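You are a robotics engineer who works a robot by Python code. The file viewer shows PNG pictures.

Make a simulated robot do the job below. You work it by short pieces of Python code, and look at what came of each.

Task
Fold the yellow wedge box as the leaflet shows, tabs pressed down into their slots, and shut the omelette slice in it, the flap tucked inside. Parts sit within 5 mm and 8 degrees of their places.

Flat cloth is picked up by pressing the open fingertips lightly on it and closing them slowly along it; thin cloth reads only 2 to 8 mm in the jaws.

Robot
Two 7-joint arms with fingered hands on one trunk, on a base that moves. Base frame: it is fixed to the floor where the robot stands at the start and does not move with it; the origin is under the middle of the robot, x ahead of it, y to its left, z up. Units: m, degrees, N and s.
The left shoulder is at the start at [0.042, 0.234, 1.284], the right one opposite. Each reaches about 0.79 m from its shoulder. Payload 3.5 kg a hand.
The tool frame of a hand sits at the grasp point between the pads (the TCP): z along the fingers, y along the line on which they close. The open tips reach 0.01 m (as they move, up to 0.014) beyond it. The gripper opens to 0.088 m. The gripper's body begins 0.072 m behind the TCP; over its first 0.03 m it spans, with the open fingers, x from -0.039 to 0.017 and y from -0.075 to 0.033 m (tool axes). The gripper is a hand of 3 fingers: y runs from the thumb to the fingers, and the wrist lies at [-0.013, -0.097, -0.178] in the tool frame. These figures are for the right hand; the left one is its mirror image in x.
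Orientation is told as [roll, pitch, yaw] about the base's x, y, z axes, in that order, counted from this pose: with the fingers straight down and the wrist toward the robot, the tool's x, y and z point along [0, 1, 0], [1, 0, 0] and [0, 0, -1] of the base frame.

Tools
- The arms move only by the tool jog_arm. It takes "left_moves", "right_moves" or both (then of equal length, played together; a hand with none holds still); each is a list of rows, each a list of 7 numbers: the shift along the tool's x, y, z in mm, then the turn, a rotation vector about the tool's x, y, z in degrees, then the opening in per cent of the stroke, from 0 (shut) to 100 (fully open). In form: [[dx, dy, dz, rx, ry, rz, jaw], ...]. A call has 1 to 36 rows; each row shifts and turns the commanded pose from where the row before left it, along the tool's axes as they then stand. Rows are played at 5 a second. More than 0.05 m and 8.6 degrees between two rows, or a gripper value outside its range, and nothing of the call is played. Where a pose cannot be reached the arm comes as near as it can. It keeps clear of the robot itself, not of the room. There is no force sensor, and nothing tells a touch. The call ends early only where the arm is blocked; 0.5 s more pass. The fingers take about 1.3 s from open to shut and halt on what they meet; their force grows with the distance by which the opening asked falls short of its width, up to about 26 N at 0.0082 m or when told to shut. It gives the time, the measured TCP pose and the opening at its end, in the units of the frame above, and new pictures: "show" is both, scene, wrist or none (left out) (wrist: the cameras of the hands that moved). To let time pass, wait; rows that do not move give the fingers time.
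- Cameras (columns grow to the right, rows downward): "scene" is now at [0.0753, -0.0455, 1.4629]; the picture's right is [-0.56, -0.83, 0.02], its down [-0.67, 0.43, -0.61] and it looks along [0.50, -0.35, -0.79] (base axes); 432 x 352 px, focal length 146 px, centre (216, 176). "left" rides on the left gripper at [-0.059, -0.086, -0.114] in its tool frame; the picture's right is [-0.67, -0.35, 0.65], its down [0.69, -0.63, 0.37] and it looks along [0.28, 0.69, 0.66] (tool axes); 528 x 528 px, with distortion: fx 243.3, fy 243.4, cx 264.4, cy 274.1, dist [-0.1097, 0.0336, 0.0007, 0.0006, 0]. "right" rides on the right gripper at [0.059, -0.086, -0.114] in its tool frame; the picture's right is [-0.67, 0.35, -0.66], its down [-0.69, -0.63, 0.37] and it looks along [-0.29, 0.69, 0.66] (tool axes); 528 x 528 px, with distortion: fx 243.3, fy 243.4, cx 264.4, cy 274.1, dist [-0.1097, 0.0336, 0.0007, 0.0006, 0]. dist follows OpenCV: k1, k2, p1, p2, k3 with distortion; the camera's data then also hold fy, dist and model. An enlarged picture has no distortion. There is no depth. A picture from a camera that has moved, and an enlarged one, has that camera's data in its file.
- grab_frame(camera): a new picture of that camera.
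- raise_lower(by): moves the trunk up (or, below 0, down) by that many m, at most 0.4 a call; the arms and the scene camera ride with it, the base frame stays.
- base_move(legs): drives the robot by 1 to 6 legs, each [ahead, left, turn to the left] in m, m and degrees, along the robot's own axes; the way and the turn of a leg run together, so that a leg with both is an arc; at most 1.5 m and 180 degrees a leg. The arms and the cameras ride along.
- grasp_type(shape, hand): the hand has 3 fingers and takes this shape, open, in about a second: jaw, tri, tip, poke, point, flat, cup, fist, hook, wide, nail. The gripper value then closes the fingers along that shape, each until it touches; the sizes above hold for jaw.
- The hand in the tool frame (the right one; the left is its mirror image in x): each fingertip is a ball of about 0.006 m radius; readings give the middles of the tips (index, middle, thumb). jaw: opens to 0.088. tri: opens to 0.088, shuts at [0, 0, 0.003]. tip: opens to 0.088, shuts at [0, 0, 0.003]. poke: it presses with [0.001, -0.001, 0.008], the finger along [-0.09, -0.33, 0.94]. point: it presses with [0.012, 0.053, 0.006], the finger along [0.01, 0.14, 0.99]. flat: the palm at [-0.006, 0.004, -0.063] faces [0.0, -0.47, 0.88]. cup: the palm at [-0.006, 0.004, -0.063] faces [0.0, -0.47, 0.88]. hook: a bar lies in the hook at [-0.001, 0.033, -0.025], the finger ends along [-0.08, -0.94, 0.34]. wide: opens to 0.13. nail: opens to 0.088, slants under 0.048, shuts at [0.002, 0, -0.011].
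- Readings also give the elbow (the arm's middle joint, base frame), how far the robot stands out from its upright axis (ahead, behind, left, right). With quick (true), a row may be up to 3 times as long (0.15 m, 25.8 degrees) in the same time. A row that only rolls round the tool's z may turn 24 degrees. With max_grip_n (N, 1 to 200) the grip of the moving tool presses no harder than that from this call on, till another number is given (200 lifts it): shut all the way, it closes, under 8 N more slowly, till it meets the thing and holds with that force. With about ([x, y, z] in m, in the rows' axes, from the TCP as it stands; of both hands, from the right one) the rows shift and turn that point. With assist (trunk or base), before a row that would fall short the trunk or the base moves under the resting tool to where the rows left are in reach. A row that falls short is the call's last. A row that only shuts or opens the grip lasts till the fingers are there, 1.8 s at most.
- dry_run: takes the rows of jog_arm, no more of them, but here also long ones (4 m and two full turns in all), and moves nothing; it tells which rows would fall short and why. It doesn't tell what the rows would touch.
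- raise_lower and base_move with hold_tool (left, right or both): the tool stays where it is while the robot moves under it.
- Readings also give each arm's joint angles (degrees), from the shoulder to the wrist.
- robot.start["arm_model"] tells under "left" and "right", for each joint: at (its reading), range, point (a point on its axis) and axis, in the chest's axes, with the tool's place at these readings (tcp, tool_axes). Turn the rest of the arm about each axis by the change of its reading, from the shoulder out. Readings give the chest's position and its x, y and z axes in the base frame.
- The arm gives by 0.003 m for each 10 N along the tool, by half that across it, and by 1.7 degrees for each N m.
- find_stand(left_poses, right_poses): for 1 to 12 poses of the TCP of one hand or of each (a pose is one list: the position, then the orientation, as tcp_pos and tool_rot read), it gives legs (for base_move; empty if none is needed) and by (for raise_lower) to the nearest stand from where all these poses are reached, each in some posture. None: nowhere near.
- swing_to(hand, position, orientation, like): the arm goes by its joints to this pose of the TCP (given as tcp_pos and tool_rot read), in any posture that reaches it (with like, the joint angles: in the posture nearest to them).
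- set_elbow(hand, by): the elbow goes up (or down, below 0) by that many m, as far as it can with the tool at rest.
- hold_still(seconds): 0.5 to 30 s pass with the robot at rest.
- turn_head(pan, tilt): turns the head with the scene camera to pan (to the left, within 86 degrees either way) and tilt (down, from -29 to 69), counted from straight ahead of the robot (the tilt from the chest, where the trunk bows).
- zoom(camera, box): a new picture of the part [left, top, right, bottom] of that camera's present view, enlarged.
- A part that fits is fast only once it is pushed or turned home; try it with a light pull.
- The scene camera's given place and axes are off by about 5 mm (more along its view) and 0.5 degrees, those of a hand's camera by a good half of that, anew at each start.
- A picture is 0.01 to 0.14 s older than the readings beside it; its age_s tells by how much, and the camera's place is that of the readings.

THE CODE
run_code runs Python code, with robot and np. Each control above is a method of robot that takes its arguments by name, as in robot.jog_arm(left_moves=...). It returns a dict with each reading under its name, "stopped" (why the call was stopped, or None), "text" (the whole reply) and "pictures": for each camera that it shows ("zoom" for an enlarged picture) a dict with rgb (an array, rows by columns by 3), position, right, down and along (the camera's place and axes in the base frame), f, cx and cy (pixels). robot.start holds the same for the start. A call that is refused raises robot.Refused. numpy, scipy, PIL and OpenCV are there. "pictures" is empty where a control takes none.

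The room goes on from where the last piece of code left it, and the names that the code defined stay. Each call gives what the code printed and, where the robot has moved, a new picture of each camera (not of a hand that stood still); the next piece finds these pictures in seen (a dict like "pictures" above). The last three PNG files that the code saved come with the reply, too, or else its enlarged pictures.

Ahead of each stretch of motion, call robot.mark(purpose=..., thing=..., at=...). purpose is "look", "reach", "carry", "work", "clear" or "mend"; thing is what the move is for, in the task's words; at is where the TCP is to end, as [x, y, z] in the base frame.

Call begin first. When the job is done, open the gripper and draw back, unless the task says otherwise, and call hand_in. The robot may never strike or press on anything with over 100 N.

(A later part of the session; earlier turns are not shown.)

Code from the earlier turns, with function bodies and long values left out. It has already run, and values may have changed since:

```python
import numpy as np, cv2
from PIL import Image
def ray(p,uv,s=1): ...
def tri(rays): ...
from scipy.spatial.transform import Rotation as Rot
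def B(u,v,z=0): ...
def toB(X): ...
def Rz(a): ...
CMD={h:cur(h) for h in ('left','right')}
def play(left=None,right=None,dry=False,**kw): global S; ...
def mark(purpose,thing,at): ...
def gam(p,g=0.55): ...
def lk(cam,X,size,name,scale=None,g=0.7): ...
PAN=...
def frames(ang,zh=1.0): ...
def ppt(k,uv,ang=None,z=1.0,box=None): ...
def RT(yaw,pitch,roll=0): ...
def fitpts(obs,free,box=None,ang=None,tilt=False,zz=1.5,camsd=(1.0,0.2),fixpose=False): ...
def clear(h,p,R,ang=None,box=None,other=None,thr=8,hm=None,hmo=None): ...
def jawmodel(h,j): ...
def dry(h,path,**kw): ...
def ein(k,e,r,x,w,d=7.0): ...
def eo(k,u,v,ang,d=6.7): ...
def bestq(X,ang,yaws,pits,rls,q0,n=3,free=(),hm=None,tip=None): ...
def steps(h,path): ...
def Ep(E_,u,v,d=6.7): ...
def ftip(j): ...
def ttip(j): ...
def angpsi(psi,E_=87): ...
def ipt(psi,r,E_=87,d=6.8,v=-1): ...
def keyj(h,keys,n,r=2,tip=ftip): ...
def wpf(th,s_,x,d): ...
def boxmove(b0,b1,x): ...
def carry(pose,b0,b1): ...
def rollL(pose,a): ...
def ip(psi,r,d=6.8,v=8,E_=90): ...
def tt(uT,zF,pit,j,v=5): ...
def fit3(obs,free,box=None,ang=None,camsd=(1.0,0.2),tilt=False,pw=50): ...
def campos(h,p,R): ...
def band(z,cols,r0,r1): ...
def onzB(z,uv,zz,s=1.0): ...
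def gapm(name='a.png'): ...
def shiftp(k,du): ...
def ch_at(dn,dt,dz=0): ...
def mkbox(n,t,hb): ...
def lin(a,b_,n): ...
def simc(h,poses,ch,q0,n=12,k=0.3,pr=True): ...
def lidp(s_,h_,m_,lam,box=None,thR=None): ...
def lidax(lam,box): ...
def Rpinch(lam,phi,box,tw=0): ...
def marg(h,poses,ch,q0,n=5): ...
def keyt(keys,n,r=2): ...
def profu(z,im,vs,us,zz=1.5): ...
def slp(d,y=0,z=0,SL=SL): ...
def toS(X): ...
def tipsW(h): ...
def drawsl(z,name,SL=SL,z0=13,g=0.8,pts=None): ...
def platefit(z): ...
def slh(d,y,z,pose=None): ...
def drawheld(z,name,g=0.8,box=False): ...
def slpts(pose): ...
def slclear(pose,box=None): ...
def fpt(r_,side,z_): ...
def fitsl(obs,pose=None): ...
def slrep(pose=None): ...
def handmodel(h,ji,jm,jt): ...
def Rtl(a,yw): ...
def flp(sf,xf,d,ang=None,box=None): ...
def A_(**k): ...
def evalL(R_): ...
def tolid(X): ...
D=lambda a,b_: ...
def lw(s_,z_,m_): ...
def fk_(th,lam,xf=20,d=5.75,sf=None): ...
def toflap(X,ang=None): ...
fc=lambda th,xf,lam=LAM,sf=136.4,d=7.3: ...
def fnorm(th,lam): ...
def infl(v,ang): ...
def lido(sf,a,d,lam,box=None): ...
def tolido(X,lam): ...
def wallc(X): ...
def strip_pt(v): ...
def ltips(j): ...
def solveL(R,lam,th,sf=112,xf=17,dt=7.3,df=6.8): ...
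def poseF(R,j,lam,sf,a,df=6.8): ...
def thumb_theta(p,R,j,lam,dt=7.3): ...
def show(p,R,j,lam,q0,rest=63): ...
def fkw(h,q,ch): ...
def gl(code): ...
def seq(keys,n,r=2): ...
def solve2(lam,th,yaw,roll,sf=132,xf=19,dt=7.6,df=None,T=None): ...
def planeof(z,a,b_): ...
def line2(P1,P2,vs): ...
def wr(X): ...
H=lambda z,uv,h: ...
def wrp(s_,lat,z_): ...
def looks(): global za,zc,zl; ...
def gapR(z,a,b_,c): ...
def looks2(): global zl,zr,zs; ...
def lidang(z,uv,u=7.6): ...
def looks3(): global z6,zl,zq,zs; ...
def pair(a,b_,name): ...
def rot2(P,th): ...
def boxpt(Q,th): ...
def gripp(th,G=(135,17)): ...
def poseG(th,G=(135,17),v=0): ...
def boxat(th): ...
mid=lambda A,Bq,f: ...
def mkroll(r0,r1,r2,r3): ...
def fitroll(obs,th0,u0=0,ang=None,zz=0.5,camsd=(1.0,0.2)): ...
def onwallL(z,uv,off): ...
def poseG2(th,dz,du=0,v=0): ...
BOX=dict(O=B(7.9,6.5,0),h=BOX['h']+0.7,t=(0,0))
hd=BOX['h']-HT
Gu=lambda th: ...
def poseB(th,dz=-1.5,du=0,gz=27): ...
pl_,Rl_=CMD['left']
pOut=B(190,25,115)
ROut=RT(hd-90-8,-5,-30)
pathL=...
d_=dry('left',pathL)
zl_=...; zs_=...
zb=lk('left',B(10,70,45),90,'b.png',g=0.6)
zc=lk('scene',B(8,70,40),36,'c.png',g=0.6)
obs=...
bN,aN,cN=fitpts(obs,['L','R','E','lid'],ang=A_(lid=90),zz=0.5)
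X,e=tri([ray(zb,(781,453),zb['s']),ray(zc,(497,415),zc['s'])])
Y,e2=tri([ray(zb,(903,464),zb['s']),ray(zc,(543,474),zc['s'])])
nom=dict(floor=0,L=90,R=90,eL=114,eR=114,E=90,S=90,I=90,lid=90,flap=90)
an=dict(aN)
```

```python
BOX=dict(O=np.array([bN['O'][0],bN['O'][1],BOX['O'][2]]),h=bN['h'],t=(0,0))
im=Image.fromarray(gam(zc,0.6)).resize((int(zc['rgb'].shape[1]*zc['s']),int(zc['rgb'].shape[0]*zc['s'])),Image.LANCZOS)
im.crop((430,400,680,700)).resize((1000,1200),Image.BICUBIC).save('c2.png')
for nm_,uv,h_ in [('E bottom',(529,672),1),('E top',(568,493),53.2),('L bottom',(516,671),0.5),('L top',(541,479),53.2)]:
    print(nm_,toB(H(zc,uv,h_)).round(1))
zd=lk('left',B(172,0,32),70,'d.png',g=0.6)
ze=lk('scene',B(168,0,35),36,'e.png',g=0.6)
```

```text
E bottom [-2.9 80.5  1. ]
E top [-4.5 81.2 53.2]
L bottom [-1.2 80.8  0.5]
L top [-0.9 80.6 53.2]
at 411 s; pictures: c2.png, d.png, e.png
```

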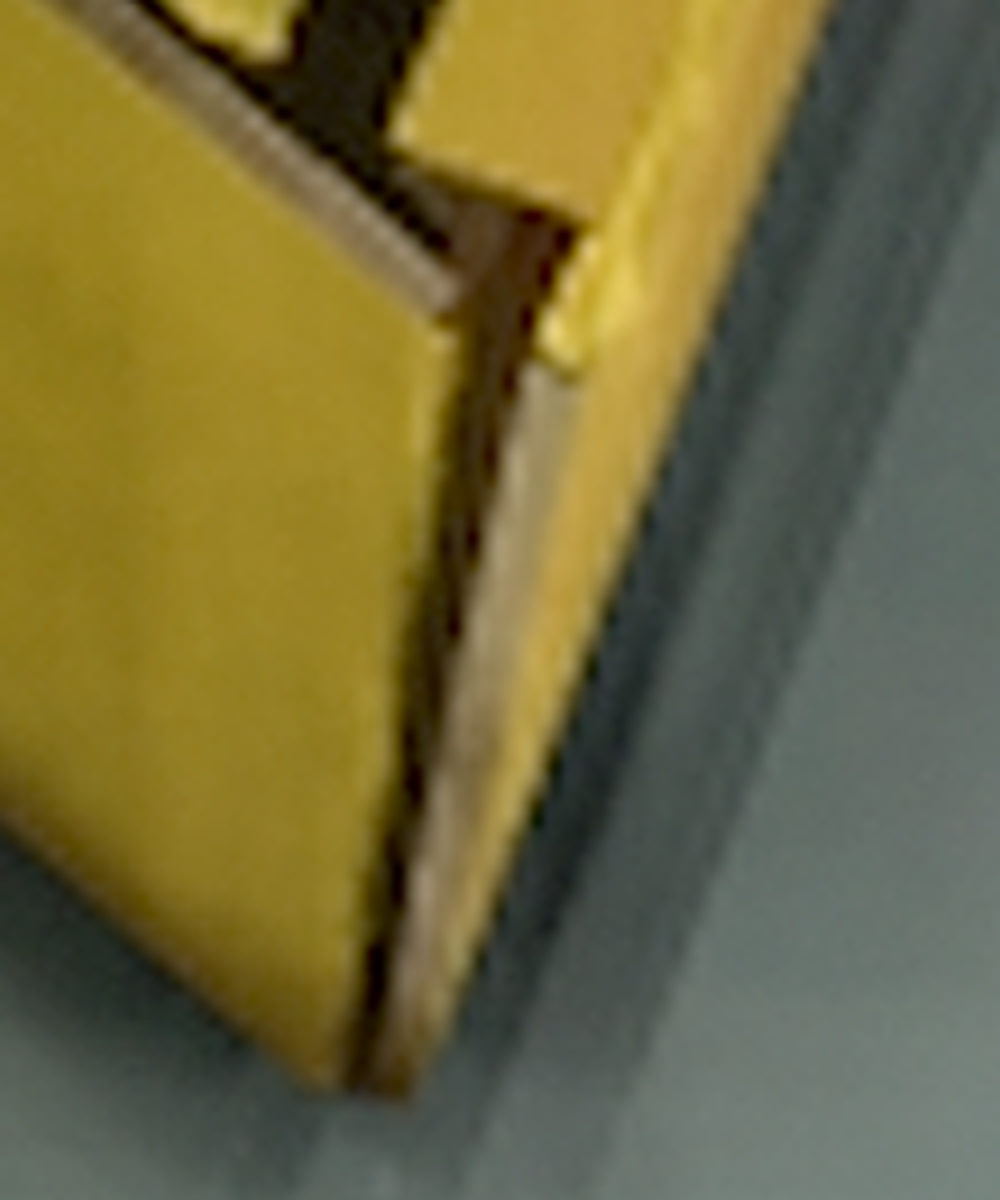

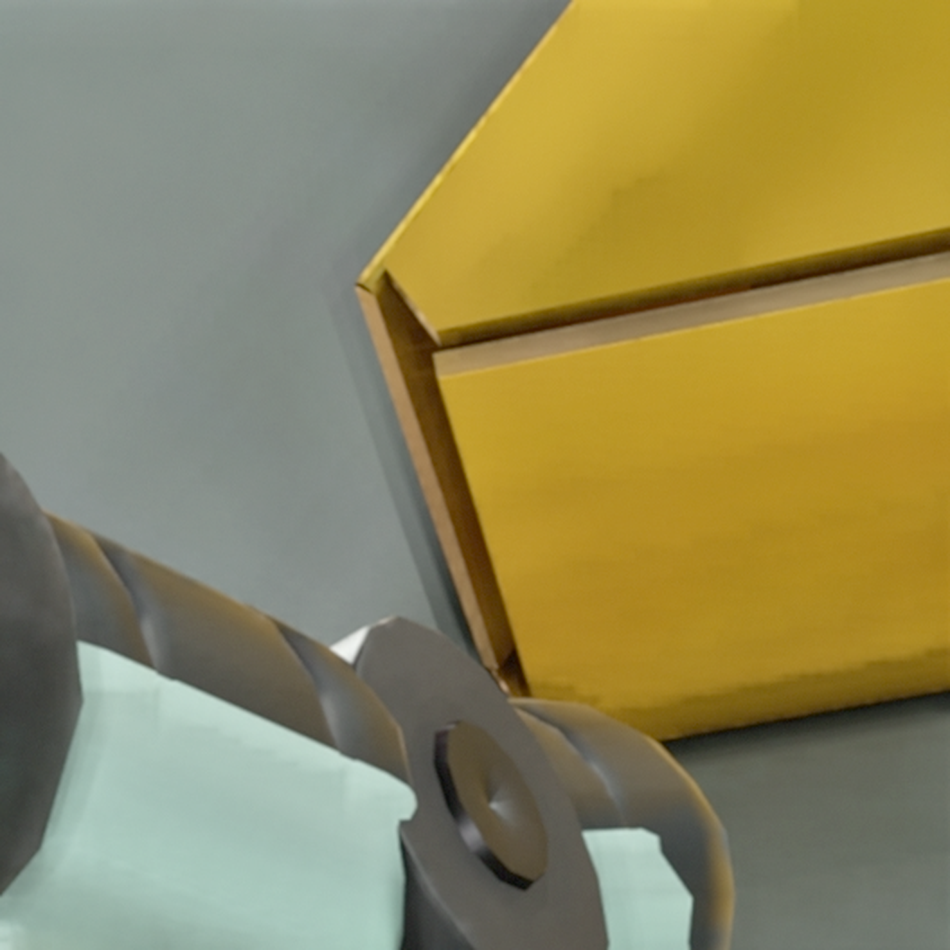

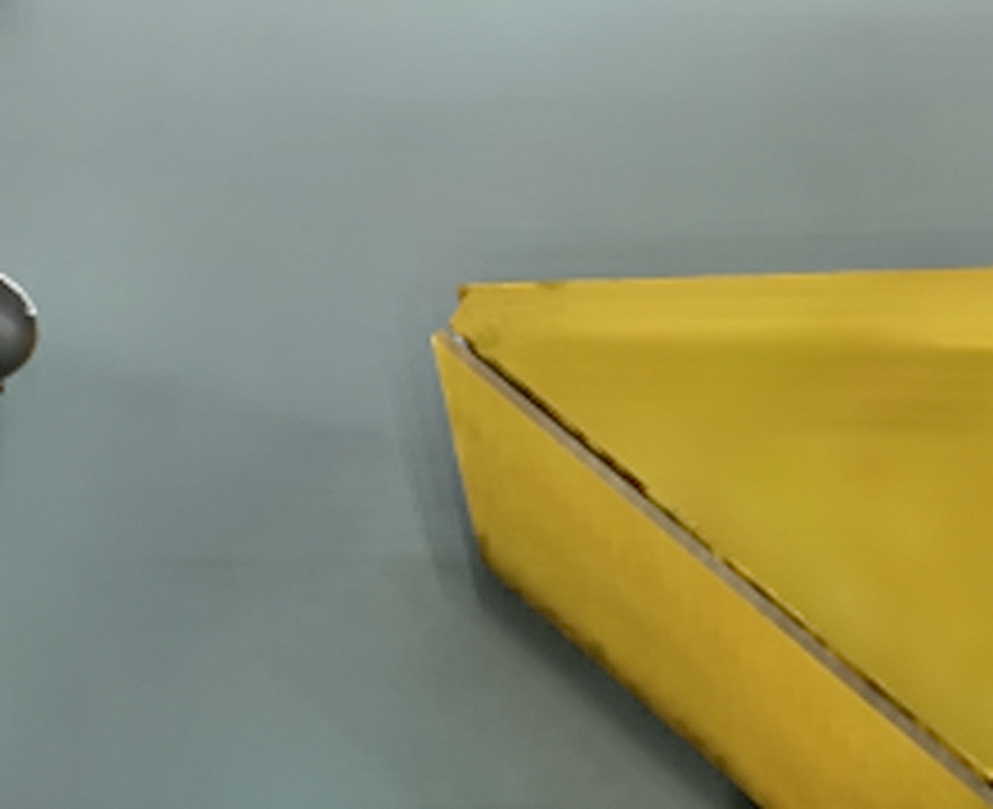

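```python
pl_,Rl_=CMD['left']
pEnd=B(250,75,185)
pathL=keyt([(0,pl_,Rl_,72),(1,pEnd,Rl_,100)],7)
d_=dry('left',pathL); print(steps('left',pathL),d_)
if d_.startswith('every'):
    mark('clear','yellow wedge box',pEnd)
    play(left=pathL)
    S=robot.hold_still(seconds=5)
zc2=lk('scene',B(8,70,40),36,'c.png',g=0.6)
zb2=lk('left',B(75,0,40),170,'b.png',g=0.7)
za2=lk('scene',B(5,0,52),60,'a.png',g=0.4)
```

```text
(np.float64(20.8), np.float64(0.0)) every row is in reach
t=412.4 left: tcpB [250.3  75.6 185.7] err [0.3 0.6 0.7] roterr [-0.1  0.1 -0.1] tipB [239.1  31.  189.5] tips [[-5.0, 47.7, 2.9], [9.3, 49.9, 2.8], [-0.3, -49.5, 1.1]] open 0.0866
    q [71.4, 90.5, -53.5, 115.8, 127.7, -46.8, 29.0] elbow [0.2168, 0.2616, 1.1322]
at 417 s; pictures: scene, left, c.png, b.png, a.png
```

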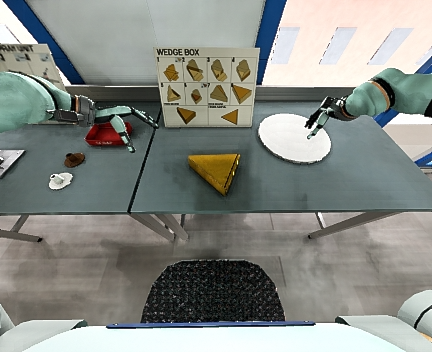

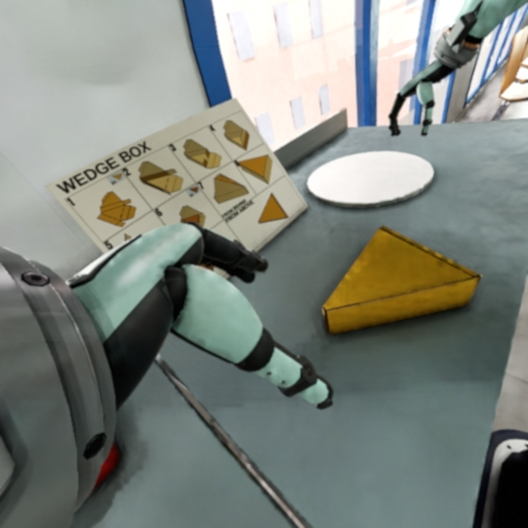

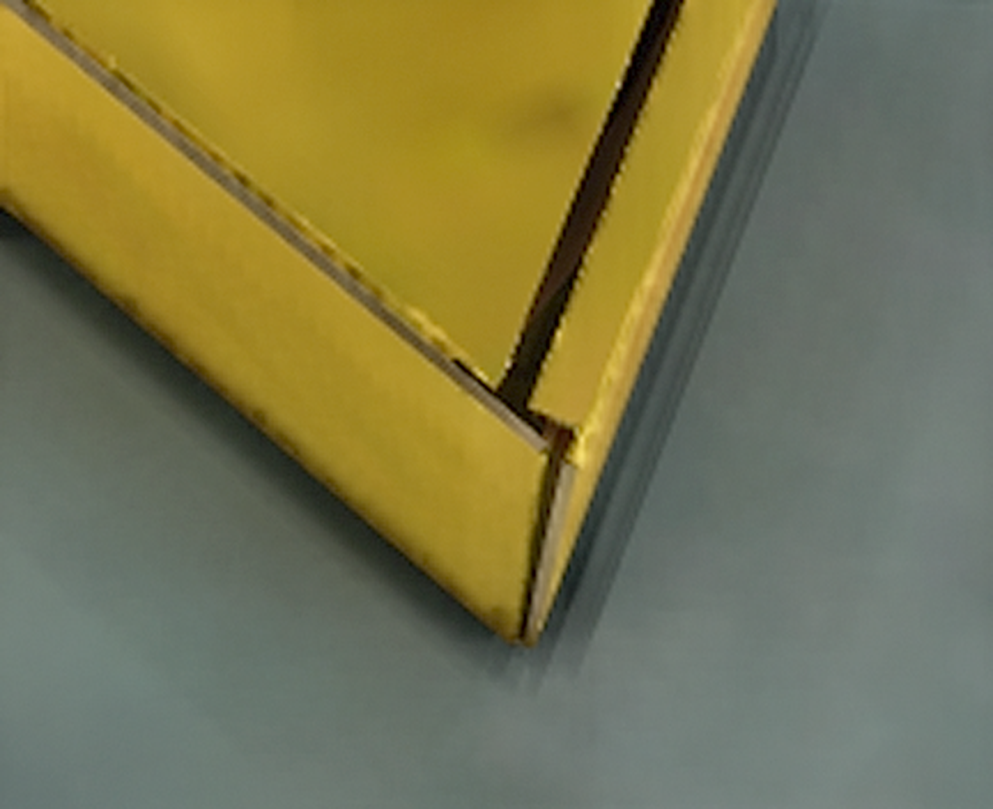

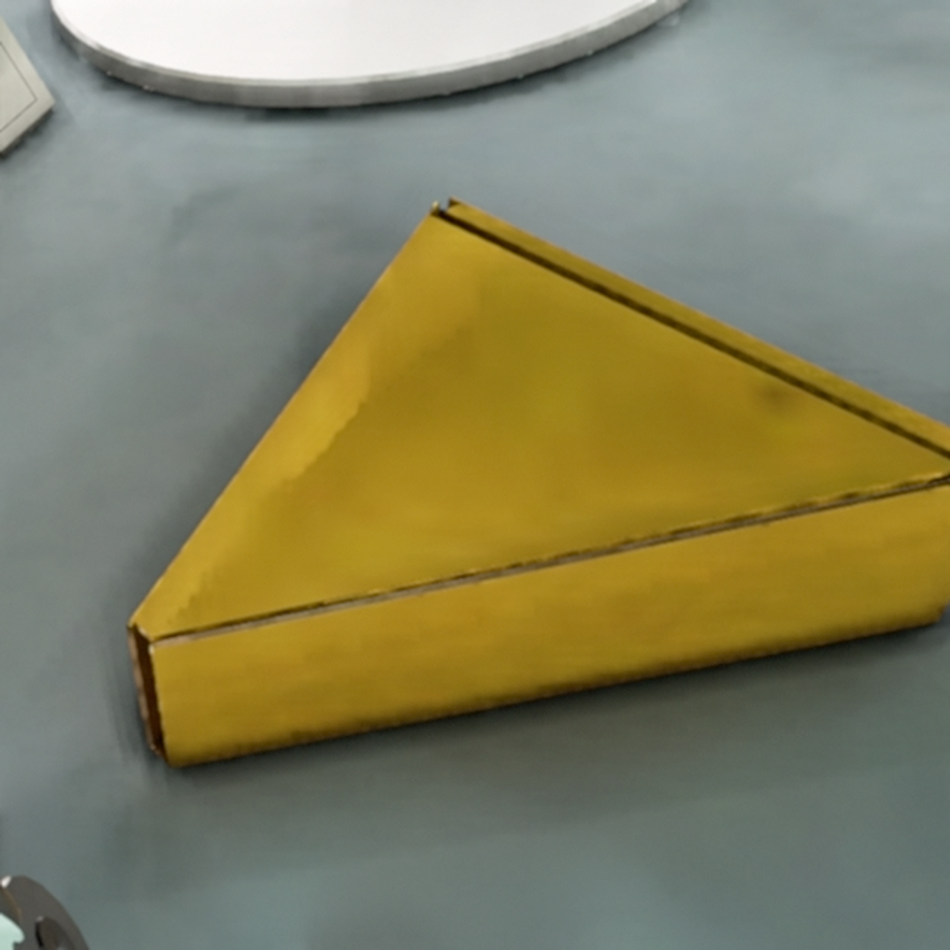

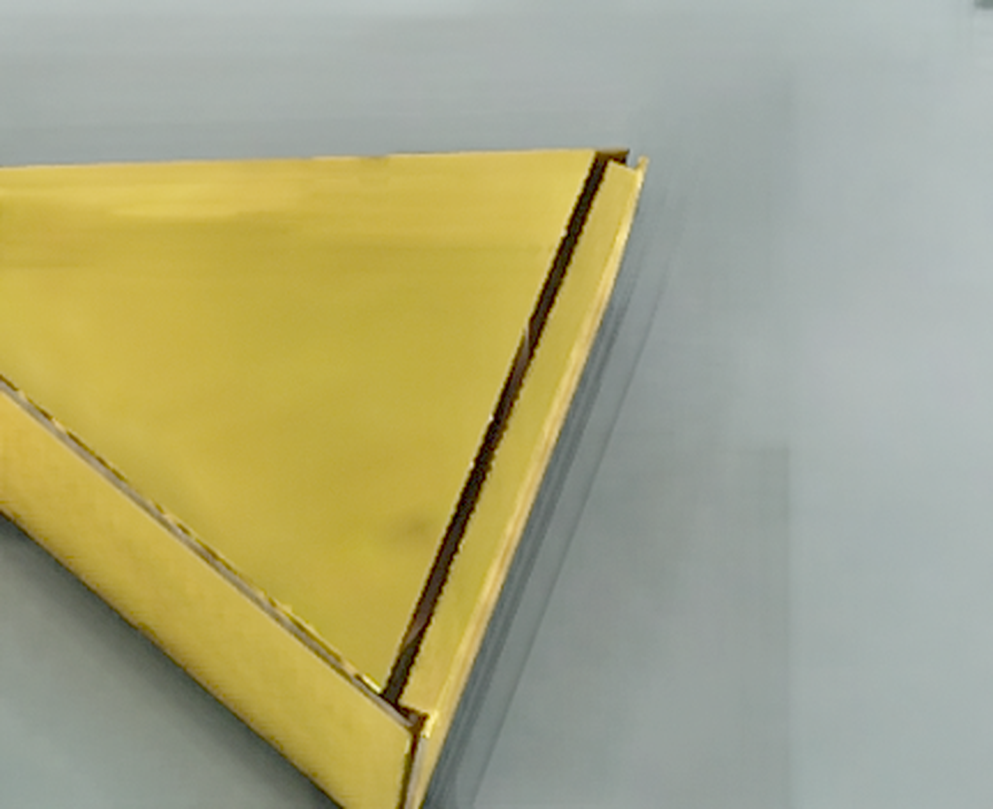

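Request:
hand_in()

```text
Handed in.
```

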